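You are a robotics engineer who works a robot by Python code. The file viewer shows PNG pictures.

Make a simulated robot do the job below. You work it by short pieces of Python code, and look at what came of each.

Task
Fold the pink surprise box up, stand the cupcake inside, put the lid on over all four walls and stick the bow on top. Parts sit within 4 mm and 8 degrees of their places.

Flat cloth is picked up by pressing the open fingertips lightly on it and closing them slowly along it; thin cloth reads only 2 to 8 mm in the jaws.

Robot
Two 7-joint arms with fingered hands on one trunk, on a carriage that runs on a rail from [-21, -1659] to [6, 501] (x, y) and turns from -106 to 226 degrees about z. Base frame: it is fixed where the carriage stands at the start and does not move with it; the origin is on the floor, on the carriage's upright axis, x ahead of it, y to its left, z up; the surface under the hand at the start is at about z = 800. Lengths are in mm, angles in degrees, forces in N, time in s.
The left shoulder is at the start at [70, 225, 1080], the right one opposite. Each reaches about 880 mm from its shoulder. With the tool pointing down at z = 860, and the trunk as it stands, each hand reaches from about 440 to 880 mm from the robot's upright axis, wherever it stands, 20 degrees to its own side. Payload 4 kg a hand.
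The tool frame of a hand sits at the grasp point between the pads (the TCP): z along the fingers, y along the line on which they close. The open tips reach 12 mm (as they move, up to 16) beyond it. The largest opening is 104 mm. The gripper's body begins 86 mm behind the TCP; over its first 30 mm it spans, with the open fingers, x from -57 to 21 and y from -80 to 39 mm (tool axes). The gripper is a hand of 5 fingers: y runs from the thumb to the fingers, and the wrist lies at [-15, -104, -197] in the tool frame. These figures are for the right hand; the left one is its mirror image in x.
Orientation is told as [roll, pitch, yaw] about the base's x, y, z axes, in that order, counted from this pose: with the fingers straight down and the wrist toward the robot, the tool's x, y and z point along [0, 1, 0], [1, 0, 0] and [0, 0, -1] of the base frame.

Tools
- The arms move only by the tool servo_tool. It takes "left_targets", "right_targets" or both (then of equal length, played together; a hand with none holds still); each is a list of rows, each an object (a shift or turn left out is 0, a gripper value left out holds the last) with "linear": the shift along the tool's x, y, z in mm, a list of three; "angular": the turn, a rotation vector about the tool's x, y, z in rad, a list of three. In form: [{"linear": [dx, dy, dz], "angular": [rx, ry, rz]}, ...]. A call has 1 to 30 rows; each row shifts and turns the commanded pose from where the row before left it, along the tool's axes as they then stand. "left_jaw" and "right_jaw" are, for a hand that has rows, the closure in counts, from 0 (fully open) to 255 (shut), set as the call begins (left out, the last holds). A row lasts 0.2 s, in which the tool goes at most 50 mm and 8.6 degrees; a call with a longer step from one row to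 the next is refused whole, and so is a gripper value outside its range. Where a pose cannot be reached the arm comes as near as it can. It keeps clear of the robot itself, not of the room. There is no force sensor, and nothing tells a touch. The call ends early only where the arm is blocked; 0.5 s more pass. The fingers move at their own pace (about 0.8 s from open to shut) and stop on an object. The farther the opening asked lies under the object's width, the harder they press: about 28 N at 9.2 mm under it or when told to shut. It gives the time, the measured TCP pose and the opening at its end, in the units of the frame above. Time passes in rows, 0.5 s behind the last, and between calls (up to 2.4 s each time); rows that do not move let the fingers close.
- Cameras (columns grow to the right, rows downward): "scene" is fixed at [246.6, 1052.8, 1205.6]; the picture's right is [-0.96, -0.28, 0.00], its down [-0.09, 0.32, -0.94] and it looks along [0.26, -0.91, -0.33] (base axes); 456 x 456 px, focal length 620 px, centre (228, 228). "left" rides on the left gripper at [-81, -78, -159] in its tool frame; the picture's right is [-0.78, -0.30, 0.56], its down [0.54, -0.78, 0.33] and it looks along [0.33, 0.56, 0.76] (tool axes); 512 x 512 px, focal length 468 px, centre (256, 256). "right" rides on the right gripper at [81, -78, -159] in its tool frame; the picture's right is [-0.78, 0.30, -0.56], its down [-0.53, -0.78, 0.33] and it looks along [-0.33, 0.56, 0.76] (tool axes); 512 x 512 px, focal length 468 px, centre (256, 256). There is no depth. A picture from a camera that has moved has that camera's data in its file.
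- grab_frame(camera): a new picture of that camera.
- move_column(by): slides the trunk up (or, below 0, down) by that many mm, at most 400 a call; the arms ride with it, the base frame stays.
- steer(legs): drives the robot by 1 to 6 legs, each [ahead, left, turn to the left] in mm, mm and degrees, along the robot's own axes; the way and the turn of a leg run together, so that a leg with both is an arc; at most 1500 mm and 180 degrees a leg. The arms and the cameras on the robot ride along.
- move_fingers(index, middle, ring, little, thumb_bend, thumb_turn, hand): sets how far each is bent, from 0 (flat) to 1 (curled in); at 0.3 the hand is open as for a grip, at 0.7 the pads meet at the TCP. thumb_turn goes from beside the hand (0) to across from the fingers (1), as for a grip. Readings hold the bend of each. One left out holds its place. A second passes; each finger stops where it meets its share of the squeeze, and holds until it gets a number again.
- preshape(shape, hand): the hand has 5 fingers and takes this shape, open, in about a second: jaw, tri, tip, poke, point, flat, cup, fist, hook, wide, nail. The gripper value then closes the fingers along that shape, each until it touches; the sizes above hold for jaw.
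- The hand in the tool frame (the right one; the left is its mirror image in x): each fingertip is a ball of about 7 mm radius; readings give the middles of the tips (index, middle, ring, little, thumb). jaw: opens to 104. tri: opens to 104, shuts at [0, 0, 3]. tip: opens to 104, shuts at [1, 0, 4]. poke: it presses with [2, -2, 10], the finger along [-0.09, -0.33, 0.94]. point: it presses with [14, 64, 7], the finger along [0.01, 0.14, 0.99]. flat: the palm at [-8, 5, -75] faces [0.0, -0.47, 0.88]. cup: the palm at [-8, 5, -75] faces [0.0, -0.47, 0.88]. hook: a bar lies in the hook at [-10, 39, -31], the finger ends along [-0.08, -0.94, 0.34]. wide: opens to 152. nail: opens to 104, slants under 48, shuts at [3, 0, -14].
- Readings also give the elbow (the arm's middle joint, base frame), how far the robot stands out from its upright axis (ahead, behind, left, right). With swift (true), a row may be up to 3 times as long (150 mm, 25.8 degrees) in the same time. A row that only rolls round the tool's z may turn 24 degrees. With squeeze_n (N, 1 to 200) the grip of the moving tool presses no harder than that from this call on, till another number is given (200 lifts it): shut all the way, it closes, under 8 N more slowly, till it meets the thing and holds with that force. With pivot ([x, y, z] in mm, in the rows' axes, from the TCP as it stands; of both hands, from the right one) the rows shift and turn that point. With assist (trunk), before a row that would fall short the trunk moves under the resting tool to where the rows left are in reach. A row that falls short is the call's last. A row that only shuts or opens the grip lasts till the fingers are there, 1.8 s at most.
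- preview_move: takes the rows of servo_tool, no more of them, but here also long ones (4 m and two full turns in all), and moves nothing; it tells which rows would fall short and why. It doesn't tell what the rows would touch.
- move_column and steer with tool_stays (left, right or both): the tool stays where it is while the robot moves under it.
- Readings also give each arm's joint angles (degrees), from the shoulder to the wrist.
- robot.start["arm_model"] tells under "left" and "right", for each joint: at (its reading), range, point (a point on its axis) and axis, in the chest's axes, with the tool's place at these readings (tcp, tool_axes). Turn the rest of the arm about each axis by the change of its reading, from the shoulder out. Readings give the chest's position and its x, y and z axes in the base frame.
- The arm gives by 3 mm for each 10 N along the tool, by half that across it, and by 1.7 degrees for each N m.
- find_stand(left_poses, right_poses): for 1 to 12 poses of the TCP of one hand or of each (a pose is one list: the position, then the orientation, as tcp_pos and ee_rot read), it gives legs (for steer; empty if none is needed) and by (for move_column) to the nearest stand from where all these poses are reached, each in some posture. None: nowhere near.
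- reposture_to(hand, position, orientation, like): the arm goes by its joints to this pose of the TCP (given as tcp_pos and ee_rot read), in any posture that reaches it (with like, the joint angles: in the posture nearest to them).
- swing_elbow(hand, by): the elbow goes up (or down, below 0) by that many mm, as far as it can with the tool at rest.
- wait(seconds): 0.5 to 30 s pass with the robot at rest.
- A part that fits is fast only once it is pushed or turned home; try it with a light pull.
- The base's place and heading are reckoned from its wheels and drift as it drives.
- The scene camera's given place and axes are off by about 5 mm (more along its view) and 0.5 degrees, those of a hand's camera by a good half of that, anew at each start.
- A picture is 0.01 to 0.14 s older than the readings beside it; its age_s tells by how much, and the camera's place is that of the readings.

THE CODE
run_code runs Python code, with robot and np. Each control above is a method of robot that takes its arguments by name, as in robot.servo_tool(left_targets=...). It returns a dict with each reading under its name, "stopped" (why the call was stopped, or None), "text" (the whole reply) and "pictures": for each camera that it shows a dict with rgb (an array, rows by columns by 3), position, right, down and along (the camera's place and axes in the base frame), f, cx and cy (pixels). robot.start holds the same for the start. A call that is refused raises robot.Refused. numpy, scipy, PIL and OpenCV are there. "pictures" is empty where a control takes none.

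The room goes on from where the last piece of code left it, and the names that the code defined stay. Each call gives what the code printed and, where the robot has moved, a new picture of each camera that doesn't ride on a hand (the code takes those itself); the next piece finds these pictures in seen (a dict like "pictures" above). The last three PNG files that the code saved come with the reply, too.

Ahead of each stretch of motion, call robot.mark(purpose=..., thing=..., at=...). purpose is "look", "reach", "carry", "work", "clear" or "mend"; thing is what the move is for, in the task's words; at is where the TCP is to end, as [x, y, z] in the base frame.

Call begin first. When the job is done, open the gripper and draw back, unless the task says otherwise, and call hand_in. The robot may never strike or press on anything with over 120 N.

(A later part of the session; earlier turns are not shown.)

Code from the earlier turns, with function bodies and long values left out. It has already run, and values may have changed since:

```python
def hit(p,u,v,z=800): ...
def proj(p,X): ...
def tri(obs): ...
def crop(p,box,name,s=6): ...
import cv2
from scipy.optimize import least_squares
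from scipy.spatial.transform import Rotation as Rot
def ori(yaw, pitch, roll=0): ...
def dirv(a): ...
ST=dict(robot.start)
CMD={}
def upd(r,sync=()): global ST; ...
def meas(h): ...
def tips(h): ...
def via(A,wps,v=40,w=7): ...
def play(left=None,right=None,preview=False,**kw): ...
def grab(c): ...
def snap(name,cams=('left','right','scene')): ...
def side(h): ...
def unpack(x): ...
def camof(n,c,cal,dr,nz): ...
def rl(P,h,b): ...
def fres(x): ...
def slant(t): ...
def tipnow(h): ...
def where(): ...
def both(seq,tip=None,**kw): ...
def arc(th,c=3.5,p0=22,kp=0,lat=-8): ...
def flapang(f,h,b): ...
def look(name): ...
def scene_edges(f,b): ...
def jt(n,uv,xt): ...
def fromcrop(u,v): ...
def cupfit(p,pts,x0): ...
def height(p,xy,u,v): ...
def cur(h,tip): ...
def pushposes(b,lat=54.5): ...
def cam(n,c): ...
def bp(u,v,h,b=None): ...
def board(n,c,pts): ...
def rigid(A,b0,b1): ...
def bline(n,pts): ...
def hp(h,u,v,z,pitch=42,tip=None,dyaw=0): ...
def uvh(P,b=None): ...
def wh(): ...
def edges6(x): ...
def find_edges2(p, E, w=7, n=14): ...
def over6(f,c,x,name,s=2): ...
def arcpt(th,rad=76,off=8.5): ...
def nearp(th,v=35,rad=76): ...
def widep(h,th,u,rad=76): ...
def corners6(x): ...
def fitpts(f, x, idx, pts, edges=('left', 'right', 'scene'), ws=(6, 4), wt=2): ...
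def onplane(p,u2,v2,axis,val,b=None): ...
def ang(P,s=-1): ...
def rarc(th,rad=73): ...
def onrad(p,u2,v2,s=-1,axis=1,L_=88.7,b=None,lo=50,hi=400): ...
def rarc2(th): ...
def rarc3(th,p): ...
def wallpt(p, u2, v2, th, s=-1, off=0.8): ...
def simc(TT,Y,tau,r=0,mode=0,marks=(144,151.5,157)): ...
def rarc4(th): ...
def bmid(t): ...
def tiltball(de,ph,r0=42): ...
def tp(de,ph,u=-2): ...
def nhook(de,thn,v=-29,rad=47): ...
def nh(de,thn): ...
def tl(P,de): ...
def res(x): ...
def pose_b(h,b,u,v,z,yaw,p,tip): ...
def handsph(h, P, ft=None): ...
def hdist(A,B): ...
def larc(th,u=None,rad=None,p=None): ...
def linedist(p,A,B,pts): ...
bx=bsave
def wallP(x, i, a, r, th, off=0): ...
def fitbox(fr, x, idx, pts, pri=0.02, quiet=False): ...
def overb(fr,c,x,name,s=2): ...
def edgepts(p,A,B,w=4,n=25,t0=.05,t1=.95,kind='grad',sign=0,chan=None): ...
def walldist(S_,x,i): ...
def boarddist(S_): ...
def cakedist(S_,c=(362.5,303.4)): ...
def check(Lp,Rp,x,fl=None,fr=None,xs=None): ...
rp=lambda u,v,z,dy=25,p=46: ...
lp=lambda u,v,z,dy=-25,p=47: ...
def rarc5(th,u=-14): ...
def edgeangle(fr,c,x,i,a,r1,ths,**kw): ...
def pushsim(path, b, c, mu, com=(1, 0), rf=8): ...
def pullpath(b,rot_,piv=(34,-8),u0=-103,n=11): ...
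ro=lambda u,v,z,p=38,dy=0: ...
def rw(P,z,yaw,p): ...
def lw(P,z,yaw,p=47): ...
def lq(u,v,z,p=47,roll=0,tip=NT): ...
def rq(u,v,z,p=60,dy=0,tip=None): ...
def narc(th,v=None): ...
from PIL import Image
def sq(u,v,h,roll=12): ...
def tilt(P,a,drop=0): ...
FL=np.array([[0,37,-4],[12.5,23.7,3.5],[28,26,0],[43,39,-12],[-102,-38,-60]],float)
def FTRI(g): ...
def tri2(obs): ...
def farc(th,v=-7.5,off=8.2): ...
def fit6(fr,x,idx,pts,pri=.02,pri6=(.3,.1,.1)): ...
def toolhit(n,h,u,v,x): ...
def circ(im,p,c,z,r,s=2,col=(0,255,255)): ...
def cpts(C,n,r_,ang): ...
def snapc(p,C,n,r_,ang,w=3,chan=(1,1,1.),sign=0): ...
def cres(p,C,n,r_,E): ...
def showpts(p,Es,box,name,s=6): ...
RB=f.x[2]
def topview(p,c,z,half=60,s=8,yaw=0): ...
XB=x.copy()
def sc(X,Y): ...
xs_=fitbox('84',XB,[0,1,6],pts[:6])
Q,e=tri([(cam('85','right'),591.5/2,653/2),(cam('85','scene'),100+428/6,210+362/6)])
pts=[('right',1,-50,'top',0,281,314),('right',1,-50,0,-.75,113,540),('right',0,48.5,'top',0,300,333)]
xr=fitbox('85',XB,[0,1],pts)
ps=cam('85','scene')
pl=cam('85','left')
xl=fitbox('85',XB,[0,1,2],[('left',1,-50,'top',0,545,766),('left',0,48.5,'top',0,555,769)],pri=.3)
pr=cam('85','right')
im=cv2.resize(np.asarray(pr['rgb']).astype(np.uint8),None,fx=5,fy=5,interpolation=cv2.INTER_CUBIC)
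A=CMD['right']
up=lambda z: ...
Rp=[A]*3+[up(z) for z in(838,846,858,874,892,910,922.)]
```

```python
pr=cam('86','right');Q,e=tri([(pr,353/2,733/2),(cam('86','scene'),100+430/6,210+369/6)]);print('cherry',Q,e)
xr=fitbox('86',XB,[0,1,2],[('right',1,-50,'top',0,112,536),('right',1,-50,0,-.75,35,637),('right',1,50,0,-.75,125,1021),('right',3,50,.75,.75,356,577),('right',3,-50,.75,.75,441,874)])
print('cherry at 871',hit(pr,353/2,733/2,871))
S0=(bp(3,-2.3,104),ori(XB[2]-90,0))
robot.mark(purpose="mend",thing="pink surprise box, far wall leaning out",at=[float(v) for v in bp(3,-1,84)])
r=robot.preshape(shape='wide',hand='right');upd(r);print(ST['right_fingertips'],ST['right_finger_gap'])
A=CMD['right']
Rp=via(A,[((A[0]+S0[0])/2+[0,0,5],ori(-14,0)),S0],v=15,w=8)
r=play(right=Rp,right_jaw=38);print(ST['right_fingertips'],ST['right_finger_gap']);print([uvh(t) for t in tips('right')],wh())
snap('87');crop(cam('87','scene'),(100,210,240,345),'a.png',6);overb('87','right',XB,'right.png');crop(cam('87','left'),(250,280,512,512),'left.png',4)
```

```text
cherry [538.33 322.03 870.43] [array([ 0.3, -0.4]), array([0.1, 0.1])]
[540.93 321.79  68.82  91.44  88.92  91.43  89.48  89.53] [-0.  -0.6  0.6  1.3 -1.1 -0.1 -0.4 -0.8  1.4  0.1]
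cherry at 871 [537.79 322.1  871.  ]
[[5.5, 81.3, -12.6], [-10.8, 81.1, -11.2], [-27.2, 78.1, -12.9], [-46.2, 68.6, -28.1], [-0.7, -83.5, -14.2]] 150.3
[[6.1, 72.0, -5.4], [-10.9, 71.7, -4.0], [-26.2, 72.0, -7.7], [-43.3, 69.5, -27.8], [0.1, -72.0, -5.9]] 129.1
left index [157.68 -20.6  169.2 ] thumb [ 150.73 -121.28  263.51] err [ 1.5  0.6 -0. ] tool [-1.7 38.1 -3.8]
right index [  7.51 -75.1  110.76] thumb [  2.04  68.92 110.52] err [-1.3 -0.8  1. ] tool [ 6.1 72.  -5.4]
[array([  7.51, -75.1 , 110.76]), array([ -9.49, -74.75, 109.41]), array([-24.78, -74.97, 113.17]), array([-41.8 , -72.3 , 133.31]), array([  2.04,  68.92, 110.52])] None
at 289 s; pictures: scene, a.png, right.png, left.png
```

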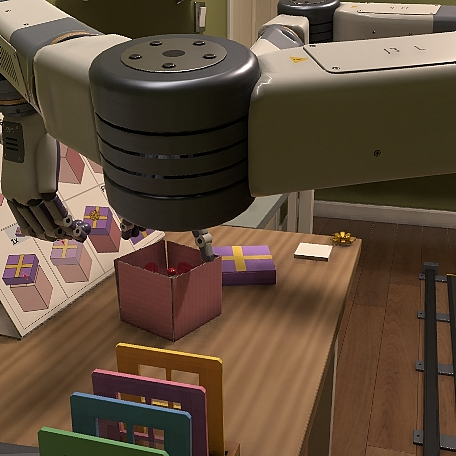

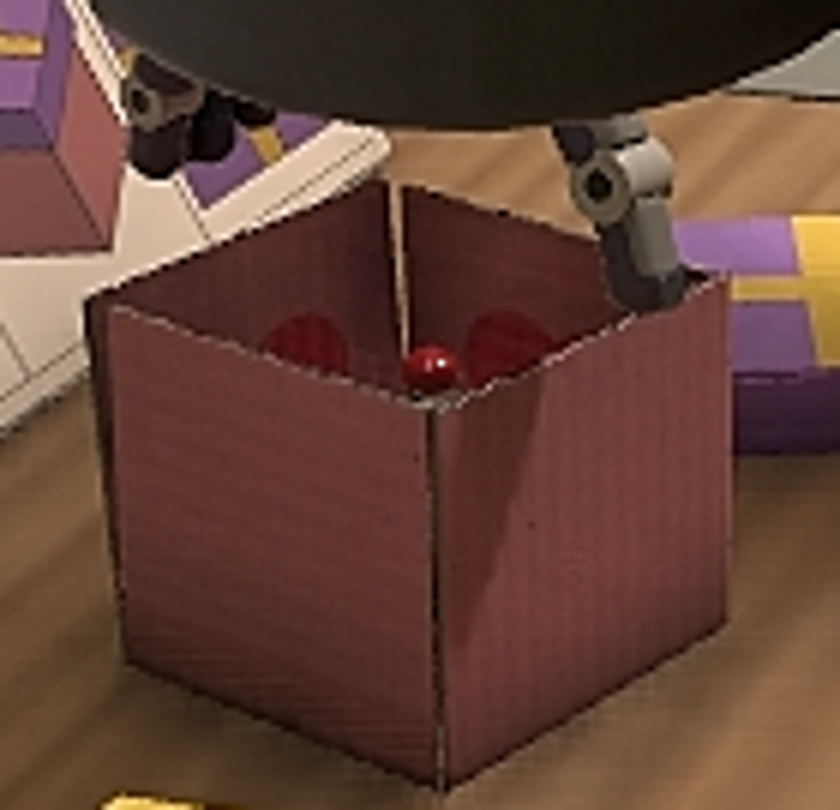

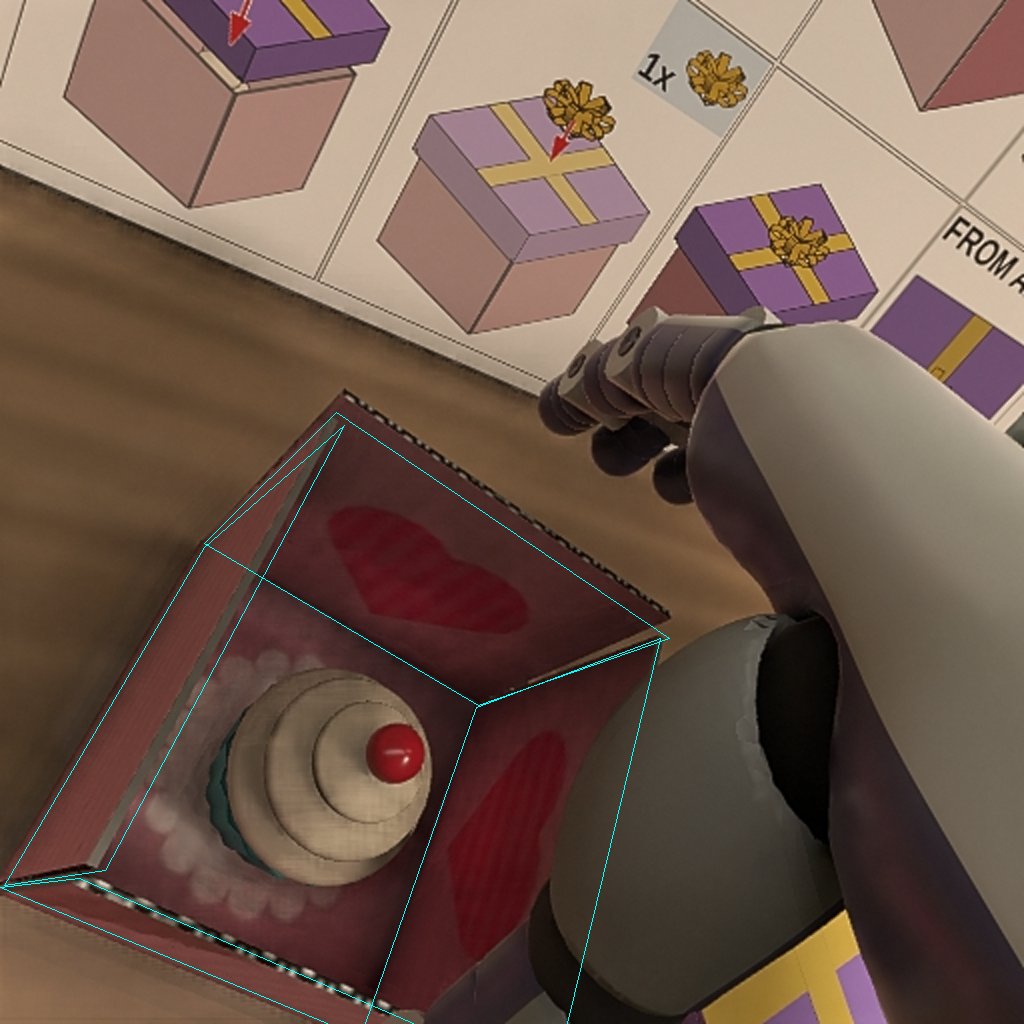

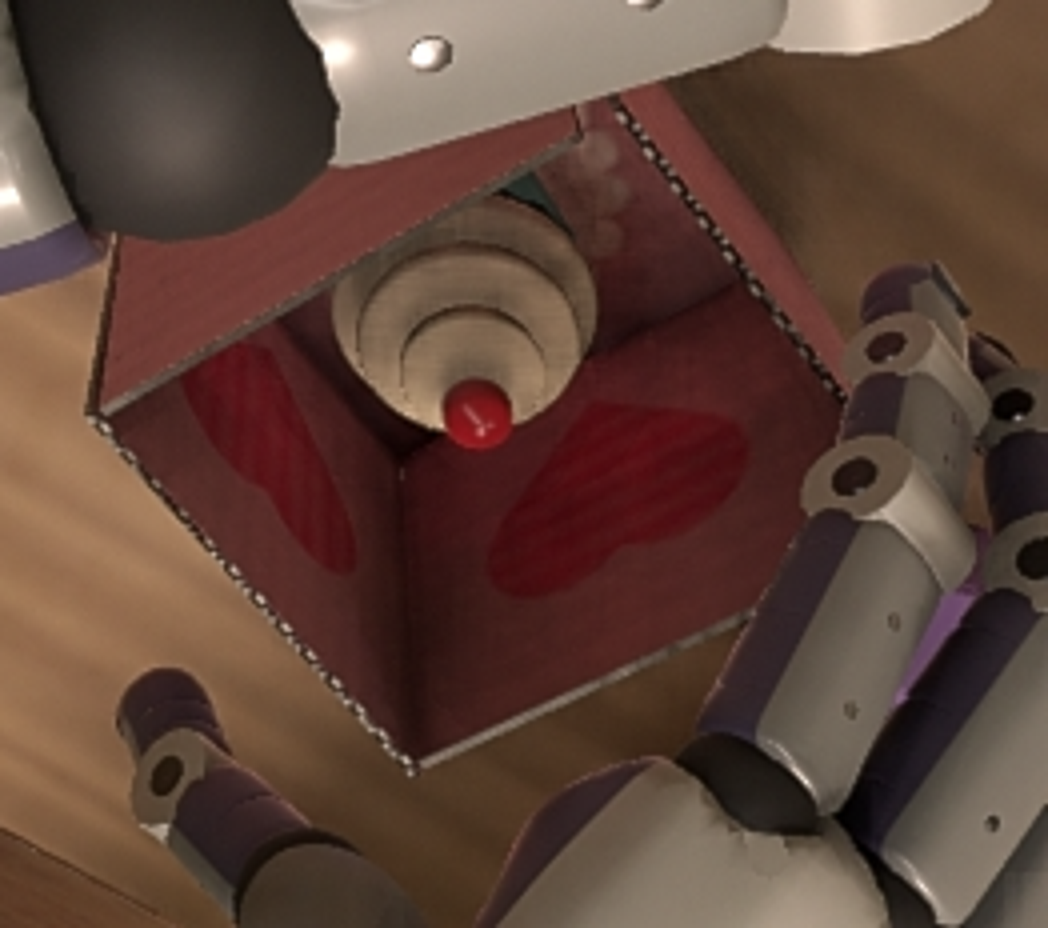

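```python
pr=cam('87','right');pl=cam('87','left');ps=cam('87','scene')
Q,e=tri([(pr,395.5/2,753/2),(ps,100+430/6,210+369/6),(pl,250+478/4,280+414/4)]);print('cherry',Q,e)
im=topview(pr,XB,801.6,55,9,XB[2]);im=np.clip(im*2.0,0,255).astype(np.uint8)
cv2.circle(im,(495,495),int(35.9*9),(0,255,255),1);cv2.circle(im,(495,495),int(RB*9),(0,255,255),1)
Image.fromarray(im).save('a.png')
im=topview(pl,XB,801.6,55,9,XB[2]);im=np.clip(im*2.0,0,255).astype(np.uint8)
cv2.circle(im,(495,495),int(35.9*9),(0,255,255),1);cv2.circle(im,(495,495),int(RB*9),(0,255,255),1)
Image.fromarray(im).save('b.png')
xr=fitbox('87',XB,[0,1,2,3,4,5,6],[('right',3,50,'top',0,344,392),('right',3,-50,'top',0,670,615),('right',3,50,0,-.75,205,540),('right',3,-50,.75,.75,477,704),('right',1,-50,'top',0,80,881),('right',0,48.5,'top',0,93,870),('right',0,-48.5,'top',0,333,423),('right',2,48.5,'top',0,663,637)])
print(hit(pr,395.5/2,753/2,871))
```

```text
cherry [538.67 321.79 870.53] [array([0.7, 0.4]), array([-0. , -0.1]), array([-0.3, -0.6])]
[541.05 321.54  69.07  90.27  89.12  90.61  85.49  89.53] [-0.5 -0.1  1.  -0.  -1.4  1.1  0.5  0.4 -0.  -0.   0.5 -0.2  0.3 -1.4
 -0.4  0.6]
[538.7 322.4 871. ]
at 289 s; pictures: a.png, b.png
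```

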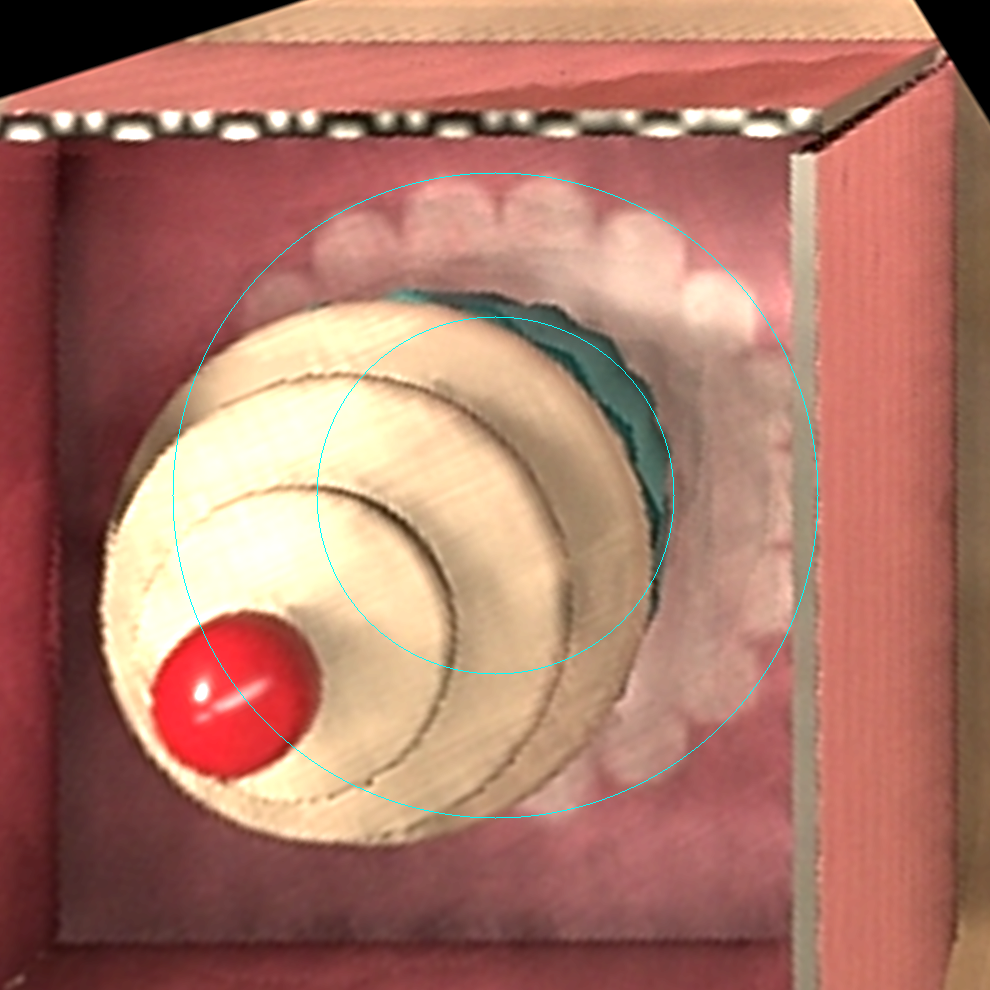

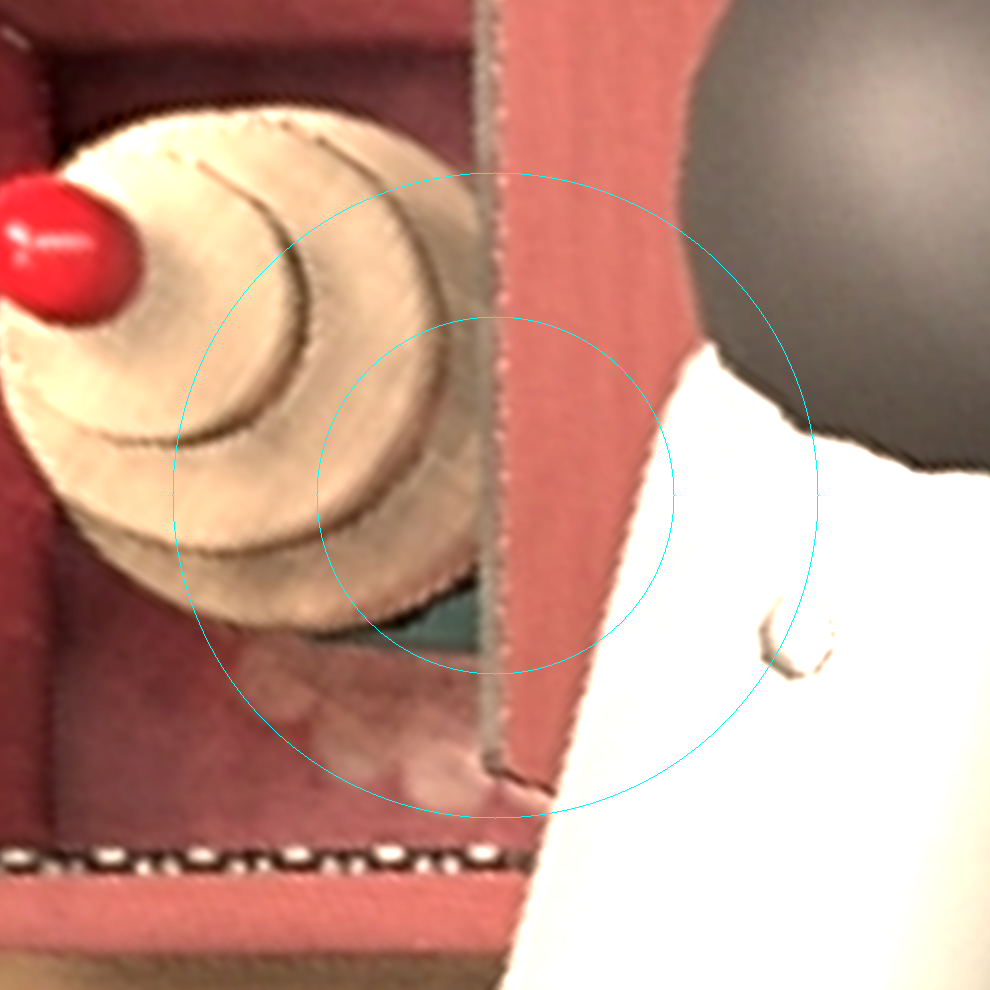

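```python
XB=xr.copy();XB[2]=68.9;bx[:3]=XB[:3]
S1=(bp(5,.3,83),ori(XB[2]-90,0))
r=play(right=via(CMD['right'],[S1],v=11),right_jaw=45);print([uvh(t) for t in tips('right')],ST['right_finger_gap'])
r=play(right=[S1],right_jaw=100,squeeze_n=2.5);print([uvh(t) for t in tips('right')],ST['right_finger_gap'],ST['right_fingertips'])
snap('88');crop(cam('88','scene'),(100,210,240,345),'a.png',6);x=XB.copy();x[3:7]=90;overb('88','right',x,'right.png');crop(cam('88','left'),(250,280,512,512),'left.png',4)
```

```text
[array([ 10.19, -68.87,  85.72]), array([ -6.8 , -70.9 ,  84.52]), array([-22.9 , -71.32,  88.82]), array([-38.51, -68.31, 110.12]), array([ 4.26, 67.62, 85.68])] 124.5
[array([ 10.47, -58.46,  80.61]), array([ -7.14, -56.2 ,  79.47]), array([-23.24, -56.41,  84.15]), array([-39.08, -53.38,  99.61]), array([ 4.46, 60.33, 81.39])] 102.8 [[6.4, 57.8, 2.7], [-11.2, 55.5, 3.8], [-27.3, 55.7, -0.9], [-43.1, 52.7, -16.4], [0.6, -61.0, 1.5]]
at 292 s; pictures: scene, a.png, right.png, left.png
```

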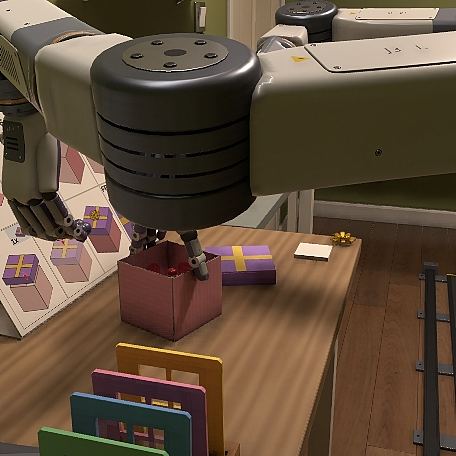

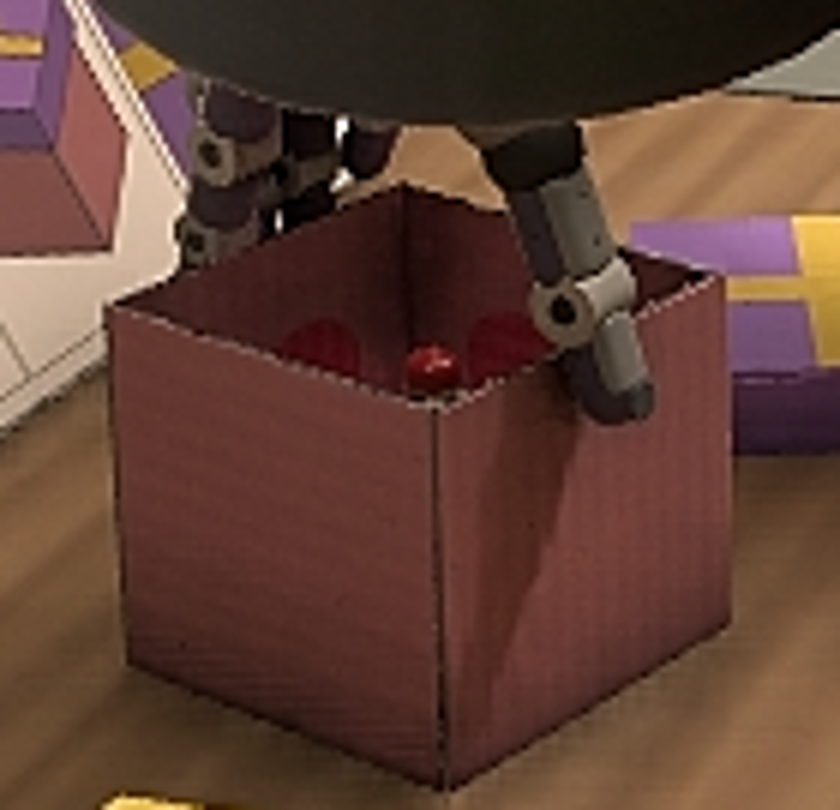

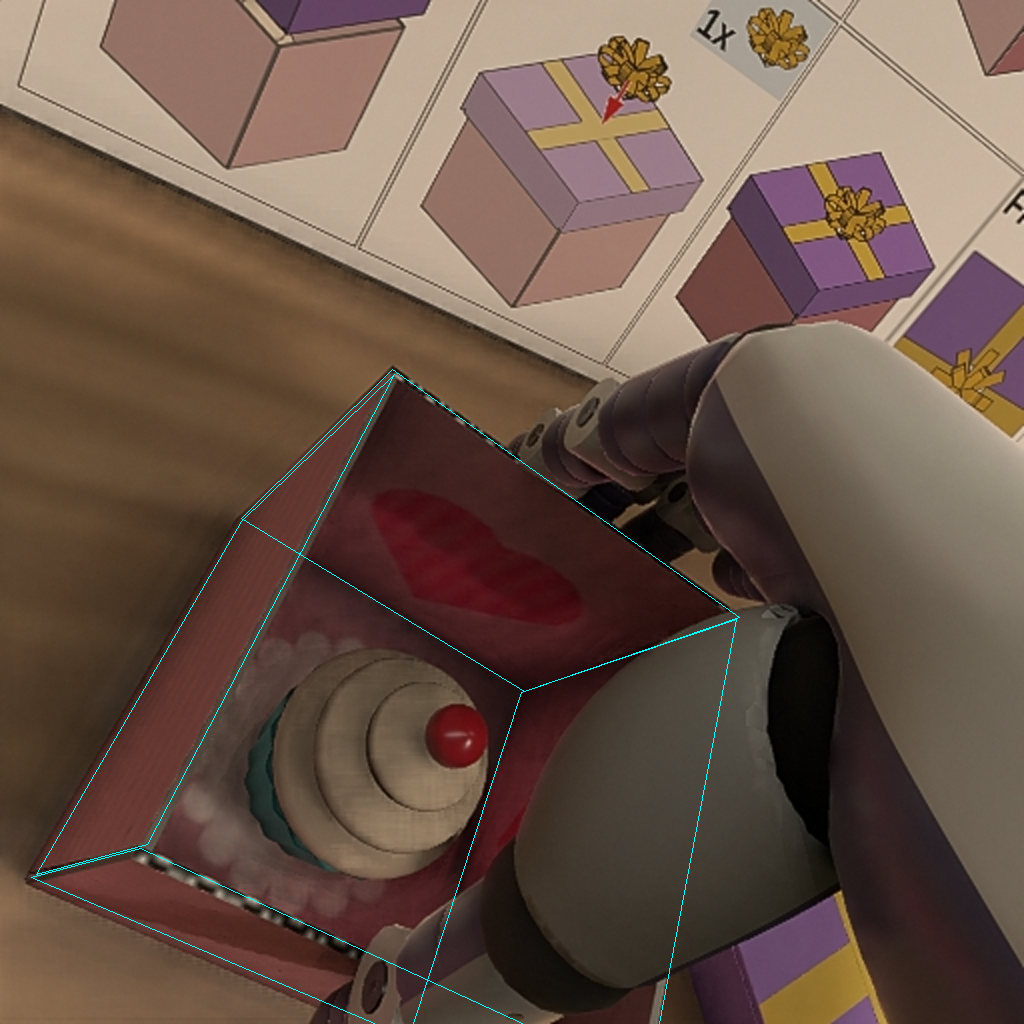

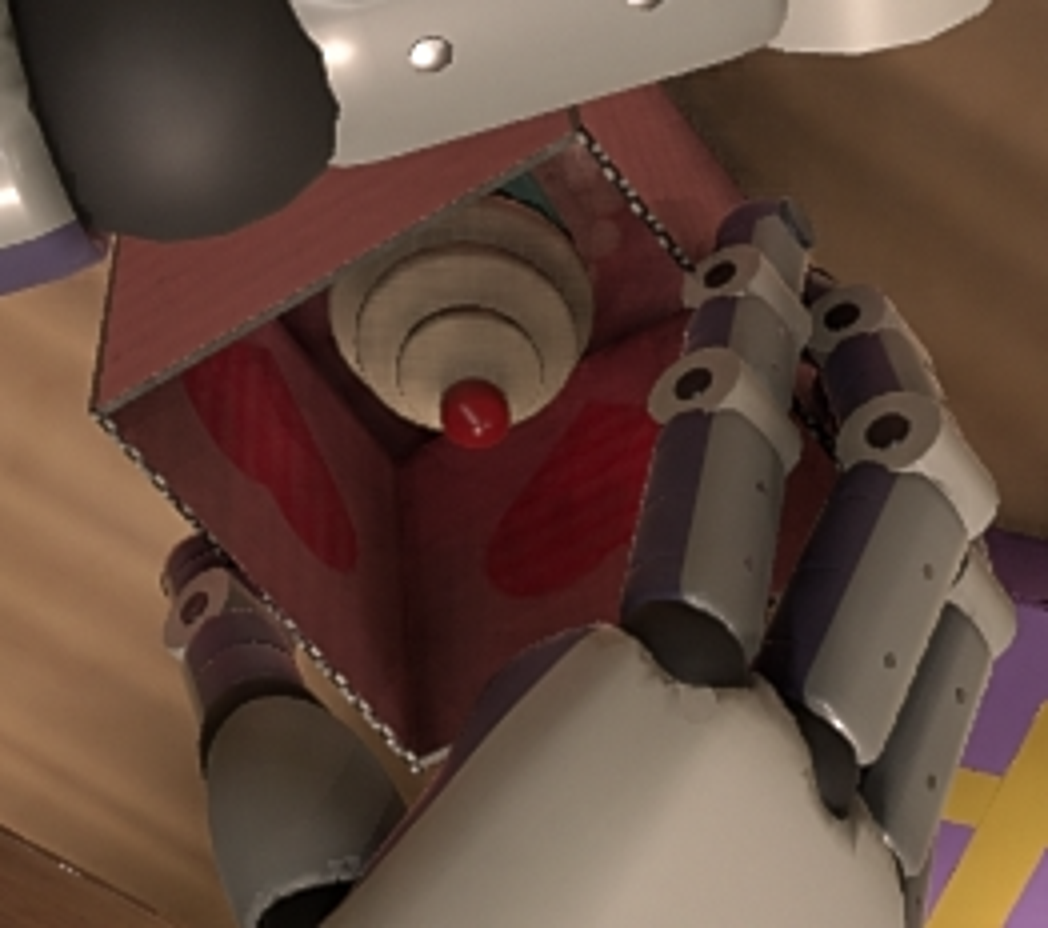

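```python
A=CMD['right'];LC=np.array([492,134.])
HL=(np.array([LC[0],LC[1],862.]),ori(20,0))
Rp=[A,A]+via(A,[(A[0]+[0,0,22],A[1],12),(np.array([530,280,915.]),ori(-12,0),25),(np.array([505,185,905.]),ori(12,0),30),(np.array([494,140,878.]),ori(20,0),25),HL+(16,)],w=8)
print(len(Rp));check([CMD['left']],Rp[3:],XB,FL,[[6,72,-5],[-11,72,-4],[-26,72,-8],[-43,69,-28],[0,-72,-6]])
r=play(right=Rp,preview=True)
if 'every row is in reach' in r['text']:
    robot.mark(purpose="reach",thing="lid",at=[float(v) for v in HL[0]])
    r=play(right=Rp,right_jaw=38,squeeze_n=12);print(meas('right')[0],ST['right_ee_rot'],ST['right_fingertips'],ST['right_finger_gap'])
    snap('89');crop(cam('89','scene'),(100,190,300,345),'a.png',5);overb('89','right',XB,'right.png');crop(cam('89','left'),(250,280,512,512),'left.png',4)
```

```text
15
0 hh 83.7 L [117.3, 127.2, 199.6, 125.8] 119.6 276.5 R [40.6, 20.7, 34.4, 16.3] 119.7 113.0
1 hh 108.2 L [117.3, 127.2, 199.6, 125.8] 119.6 276.5 R [58.1, 22.7, 31.7, 22.2] 125.1 101.5
2 hh 134.7 L [117.3, 127.2, 199.6, 125.8] 119.6 276.5 R [76.2, 25.5, 26.8, 27.1] 131.0 95.2
3 hh 166.9 L [117.3, 127.2, 199.6, 125.8] 119.6 276.5 R [91.1, 37.8, 30.6, 25.3] 133.2 94.6
4 hh 193.3 L [117.3, 127.2, 199.6, 125.8] 119.6 276.5 R [106.8, 62.9, 30.1, 24.7] 134.8 103.8
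5 hh 211.6 L [117.3, 127.2, 199.6, 125.8] 119.6 276.5 R [123.2, 89.2, 36.9, 31.9] 136.7 118.6
6 hh 230.0 L [117.3, 127.2, 199.6, 125.8] 119.6 276.5 R [140.2, 115.3, 48.8, 44.7] 138.3 137.6
7 hh 243.6 L [117.3, 127.2, 199.6, 125.8] 119.6 276.5 R [151.8, 126.8, 57.7, 53.8] 135.8 147.0
8 hh 257.5 L [117.3, 127.2, 199.6, 125.8] 119.6 276.5 R [164.1, 133.5, 68.8, 65.2] 133.4 158.2
9 hh 271.7 L [117.3, 127.2, 199.6, 125.8] 119.6 276.5 R [176.4, 138.8, 80.6, 77.4] 131.2 171.0
10 hh 276.2 L [117.3, 127.2, 199.6, 125.8] 119.6 276.5 R [179.2, 138.9, 83.4, 80.4] 127.8 169.4
11 hh 280.8 L [117.3, 127.2, 199.6, 125.8] 119.6 276.5 R [182.1, 139.1, 86.0, 83.0] 124.5 164.7
every row is in reach
right fingertips at the last pose, as now bent (base frame): [[544.0, 159.0, 859.0], [548.0, 142.0, 858.0], [553.0, 127.0, 862.0], [555.0, 110.0, 878.0], [435.0, 112.0, 861.0]]
[490.3 133.3 860.7] [0.0, -0.2, 20.1] [[6.1, 70.8, -5.0], [-10.8, 72.0, -3.8], [-27.1, 71.9, -8.0], [-42.8, 65.5, -26.0], [0.3, -72.9, -5.5]] 130.3
at 297 s; pictures: scene, a.png, right.png, left.png
```

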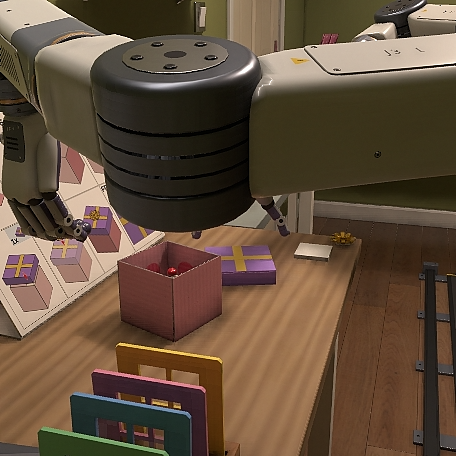

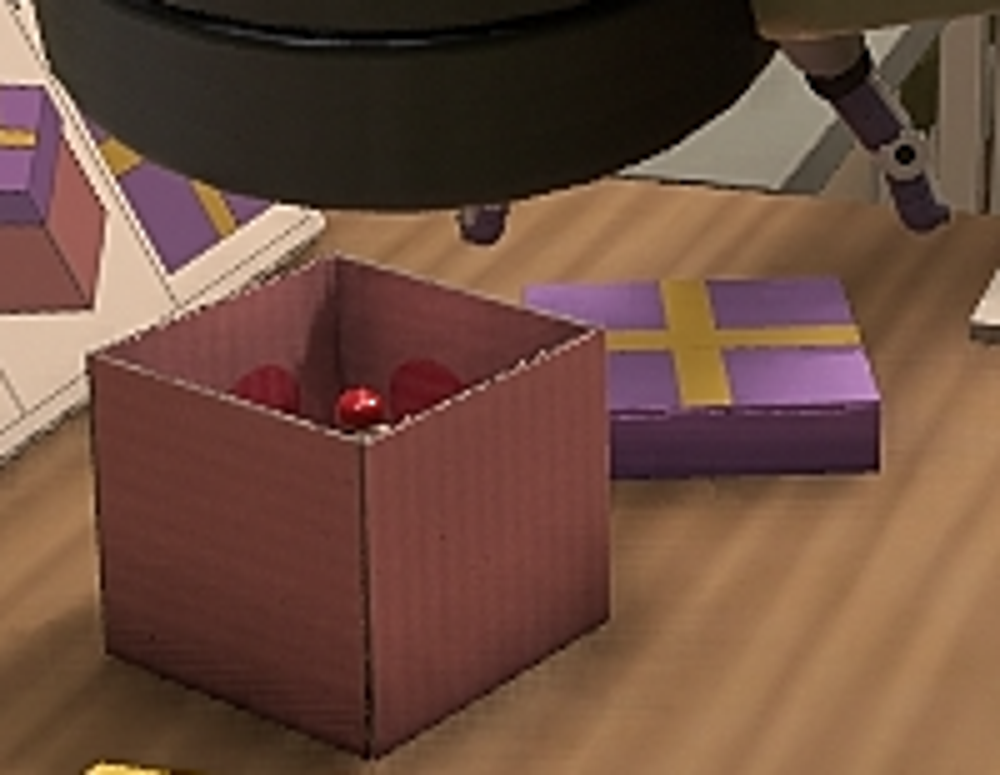

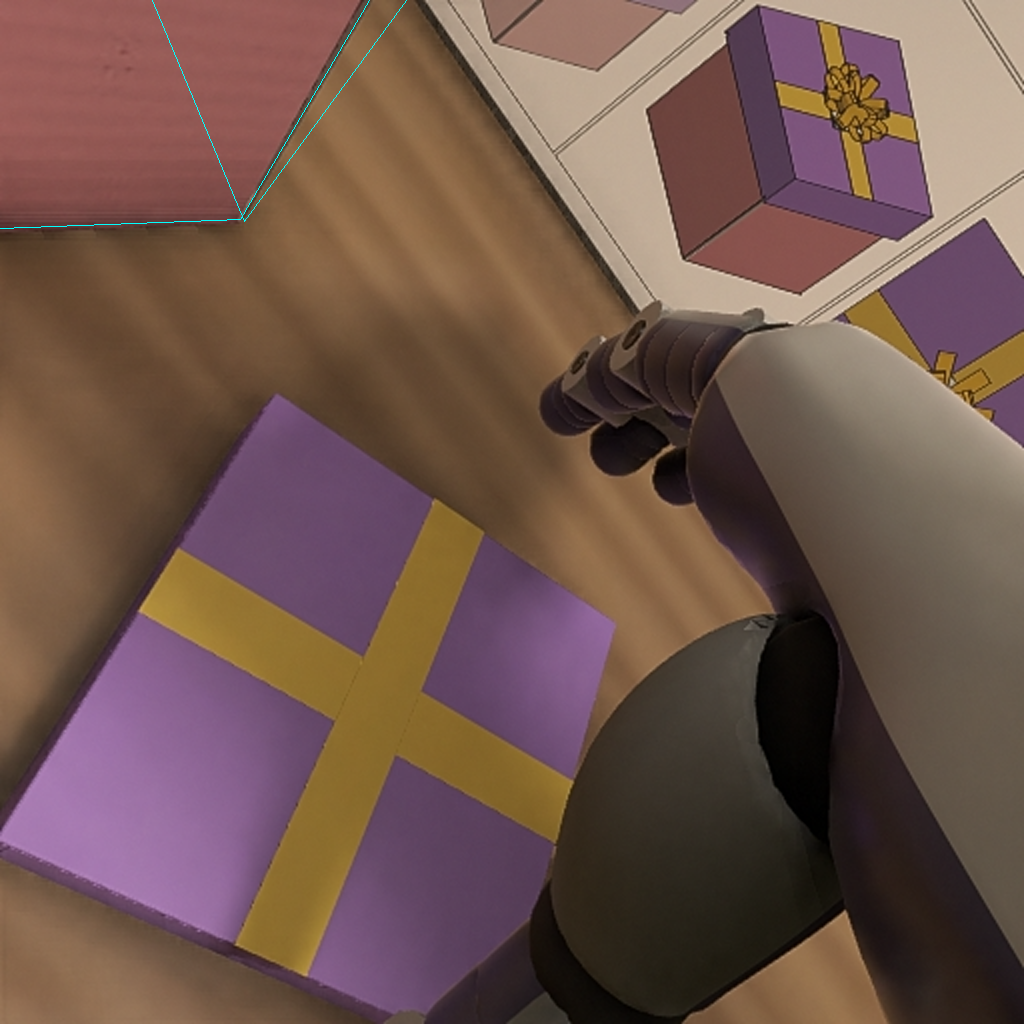

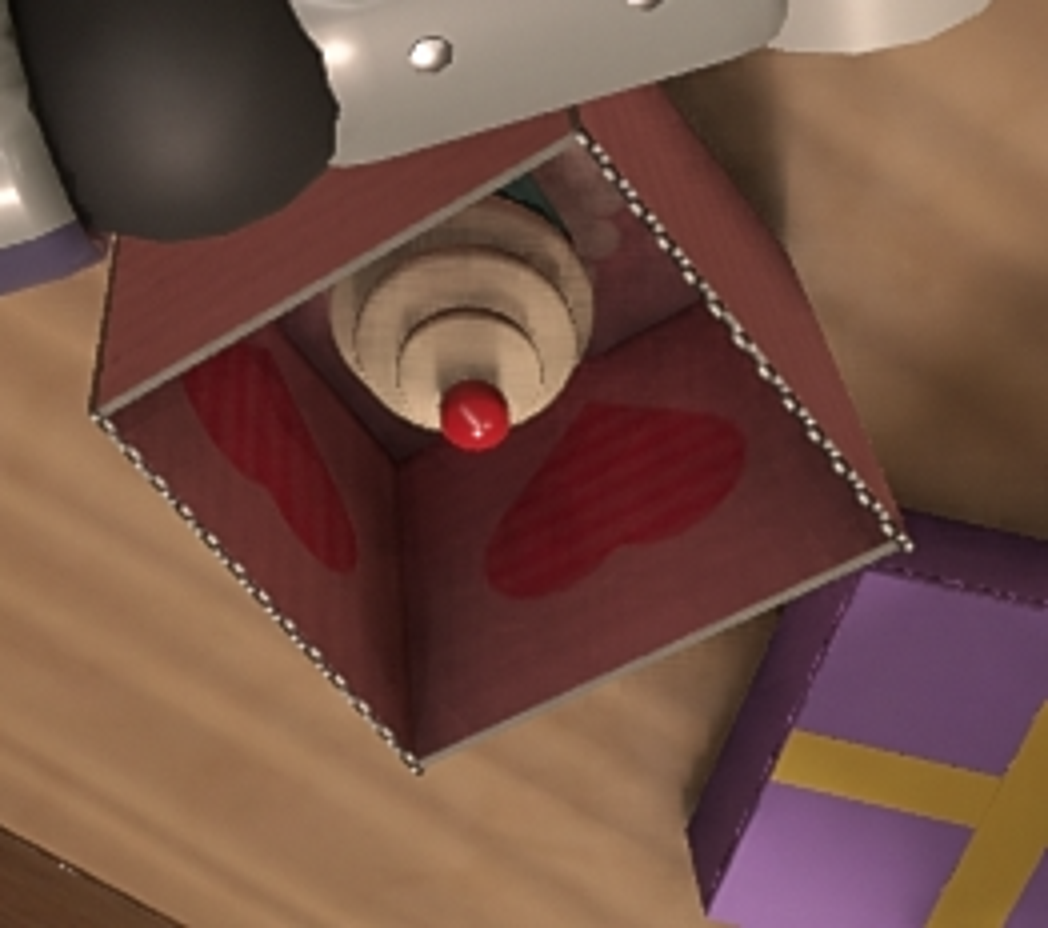

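```python
def lidP(L,a,b,c):
    # L=[x,y,ztop,yaw,tiltX,tiltY,half,height,ribbon]; a,b in units: +-1 edge, +-.5 ribbon edge; c 0 top,1 bottom
    f=lambda t:(np.sign(t)*L[6] if abs(t)==1 else np.sign(t)*L[8] if abs(t)==.5 else t)
    Rl=Rot.from_euler('z',L[3],degrees=True).as_matrix()@Rot.from_rotvec(np.radians([L[4],L[5],0])).as_matrix()
    return np.array(L[:3])+Rl@np.array([f(a),f(b),-c*L[7]])
def fitlid(fr,L,idx,pts,pri=.02,wt={}):
    L=np.array(L,float);ps={c:cam(fr,c) for c in set(p[0] for p in pts)}
    def pr(l): return np.concatenate([(proj(ps[c],lidP(l,a,b,h))-np.array([u,v]))*wt.get(c,1) for c,a,b,h,u,v in pts])
    def g(y):
        l=L.copy();l[idx]=y;return np.r_[pr(l),(y-L[idx])*pri]
    L[idx]=least_squares(g,L[idx]).x;print(np.round(L,2),np.round(pr(L),1));return L
def overl(fr,c,L,x,name,box=None,s=2):
    p=cam(fr,c);im=cv2.resize(np.asarray(p['rgb']).astype(np.uint8),None,fx=s,fy=s,interpolation=cv2.INTER_CUBIC)
    def ln(A,B,col): cv2.line(im,tuple(int(v*16) for v in proj(p,A)*s-.5),tuple(int(v*16) for v in proj(p,B)*s-.5),col,1,cv2.LINE_AA,4)
    cs=[(1,1),(1,-1),(-1,-1),(-1,1),(1,1)]
    if L is not None:
        for a,b in zip(cs,cs[1:]):
            for h in(0,1): ln(lidP(L,*a,h),lidP(L,*b,h),(0,255,0))
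            ln(lidP(L,*a,0),lidP(L,*a,1),(0,255,0))
    if x is not None:
        for i in range(4):
            w=50 if i%2 else 48.5;Q=[wallP(x,i,a,r,x[3+i],-.75) for a,r in((-w,0),(-w,x[7]),(w,x[7]),(w,0),(-w,0))]
            for A,B in zip(Q,Q[1:]): ln(A,B,(0,255,255))
    if box: im=im[box[1]*s:box[3]*s,box[0]*s:box[2]*s]
    Image.fromarray(im).save(name)
R2x=lambda L_:[('right',a,b,h,u/2,v/2) for a,b,h,u,v in L_]
pts=R2x([(1,1,0,277,394),(1,-1,0,616,625),(1,.5,0,434,499),(1,-.5,0,484,532),(-1,.5,0,236,944),(-1,-.5,0,307,976),(.5,1,0,178,548),(-.5,1,0,138,611),(.5,.5,0,363,656),(-.5,.5,0,334,722),(.5,-.5,0,421,691),(-.5,-.5,0,396,756)])
pts+=[('scene',a,b,h,100+u/5,190+v/5) for a,b,h,u,v in[(1,-1,0,524,286),(-1,-1,0,837,277),(-1,1,0,880,402),(-1,1,1,880,471)]]
pts+=[('left',a,b,h,250+u/4,280+v/4) for a,b,h,u,v in[(1,1,0,867,573),(-1,1,0,708,915),(-1,1,1,687,828)]]
LD=fitlid('89',[492,134,824,20,0,0,55,24,7],[0,1,2,3,6,7,8],pts)
LD1=fitlid('89',LD,[0,1,2,3],pts[:12])
LD2=fitlid('89',LD,[0,1,3,6,8],pts[:12])
sc=lambda X,Y:((100+X/5)*2,(190+Y/5)*2);lc=lambda X,Y:((250+X/4)*2,(280+Y/4)*2)
x0=XB.copy();x0[3:7]=90
XB=fitbox('89',x0,[0,1,2,3,4,5,6,7],[('scene',1,-50,'top',0,*sc(367,440)),('scene',1,-50,0,-.75,*sc(371,759)),('scene',1,50,'top',0,*sc(606,326)),('scene',1,50,0,-.75,*sc(610,619)),('scene',3,50,'top',0,*sc(88,354)),('scene',3,50,0,-.75,*sc(105,652)),('scene',3,-50,'top',0,*sc(335,254)),
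('left',1,-50,'top',0,*lc(94,414)),('left',1,50,'top',0,*lc(421,772)),('left',3,-50,'top',0,*lc(910,550)),('left',3,50,'top',0,*lc(577,131)),('left',2,48.5,'top',0,*lc(897,546)),('left',2,-48.5,'top',0,*lc(422,763)),('left',0,48.5,'top',0,*lc(105,413)),('left',0,-48.5,'top',0,*lc(573,138)),('left',3,-50,0,-.75,*lc(785,252)),('right',3,-50,0,-.75,246,222)])
bx[:3]=XB[:3]
```

```text
[491.72 139.34 824.39  19.76   0.     0.    54.62  24.54   8.1 ] [-0.  -0.5  0.1 -0.8  0.   0.3  0.1  0.8 -0.4 -0.6  0.5 -0.4  1.   0.3
  0.9  1.   0.2  0.6  0.3 -0.3  0.1  0.1 -0.2 -0.3  0.4 -0.1  0.4  0.4
  0.3  0.1 -0.1  0.5 -1.7 -0.6 -2.2  0.6 -1.8  0.8]
[491.43 139.49 824.85  19.74   0.     0.    54.62  24.54   8.1 ] [-0.2 -0.9  0.3 -0.9 -0.   0.1  0.1  0.6 -0.8 -0.2  0.1  0.   0.6  0.1
  0.4  0.8  0.   0.5  0.1 -0.3  0.   0.1 -0.3 -0.2]
[491.66 139.39 824.39  19.74   0.     0.    54.76  24.54   8.09] [-0.2 -0.9  0.3 -0.9  0.   0.1  0.   0.6 -0.8 -0.2  0.1  0.   0.5  0.1
  0.4  0.8  0.1  0.6  0.1 -0.3 -0.1  0.2 -0.4 -0.3]
[540.4  321.59  69.28  90.37  89.73  90.83  89.9   89.76] [-0.6  0.7  0.8 -0.4 -0.1 -0.  -0.6 -0.5  0.5 -0.2  0.5 -0.7  0.9 -0.7
 -0.5 -0.3  0.3  0.7 -0.2 -0.4  0.  -0.7  0.2 -0.7 -0.   0.6 -0.8  0.3
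  0.8 -0.2  0.3  0.6 -0.3 -0.3]
at 297 s; pictures: none, as the robot has not moved
```

```python
RL=ori(19.75,0);c=np.array([491.6,139.4,0])+4*dirv(109.75)+.4*dirv(19.75)
G=(np.array([c[0]+.6,c[1]+.3,814.]),RL)
robot.mark(purpose="reach",thing="lid",at=[float(v) for v in G[0]])
r=play(right=via(CMD['right'],[(G[0]+[0,0,16],RL,17),G+(8,)]));T,R=meas('right');print(T,ST['right_ee_rot'],np.round(R.T@(LD[:3]-T),1))
if abs((R.T@(LD[:3]-T))[1])<4:
    r=play(right=[G],right_jaw=88,squeeze_n=12);T,R=meas('right');print(T,ST['right_ee_rot'],ST['right_fingertips'],ST['right_finger_gap'])
snap('90');overl('90','scene',LD,None,'a.png',(170,190,310,310),7);overl('90','right',LD,None,'right.png')
```

```text
[492.  143.3 812.7] [-0.1, -0.3, 19.6] [ -3.7  -1.5 -11.7]
[493.2 142.6 815.9] [-0.1, -0.9, 19.7] [[6.3, 64.0, 0.4], [-11.1, 59.8, 3.2], [-27.4, 58.5, 0.4], [-43.3, 54.4, -18.2], [0.2, -64.2, 0.3]] 107.0
at 299 s; pictures: scene, a.png, right.png
```

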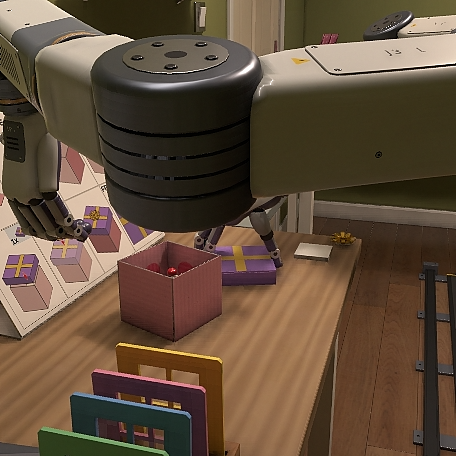

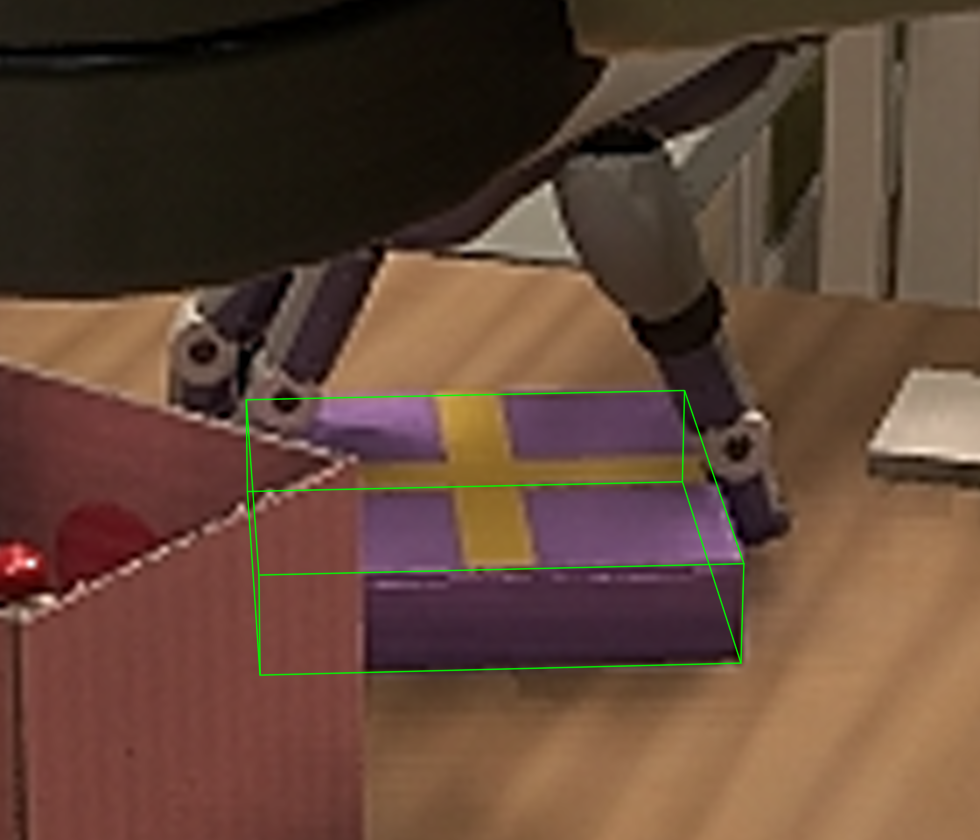

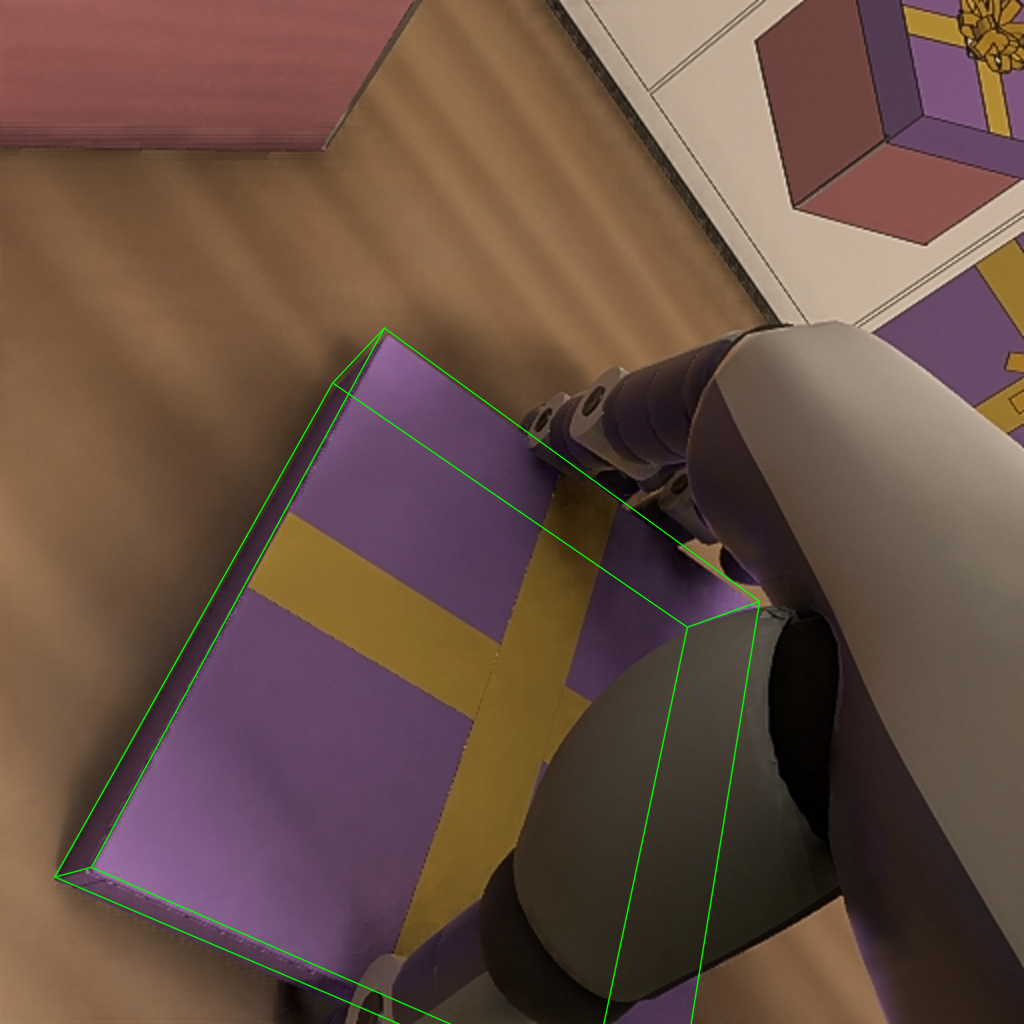

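```python
A=CMD['right']
robot.mark(purpose="carry",thing="lid",at=[float(XB[0]),float(XB[1]),915.])
r=play(right=[(A[0]+[0,0,z],A[1]) for z in(4,9,15)]);T,R=meas('right');print(T,ST['right_ee_rot'],ST['right_fingertips'],ST['right_finger_gap'])
snap('91');L=LD.copy();L[2]+=12;overl('91','scene',L,None,'a.png',(170,190,310,310),7);overl('91','right',L,None,'right.png')
```

```text
[490.3 142.4 828.3] [-0.1, -0.4, 19.7] [[6.0, 59.4, 2.0], [-11.2, 60.8, 3.2], [-27.3, 59.9, 0.7], [-43.3, 54.4, -18.2], [-0.2, -61.0, 1.4]] 105.9
at 300 s; pictures: scene, a.png, right.png
```

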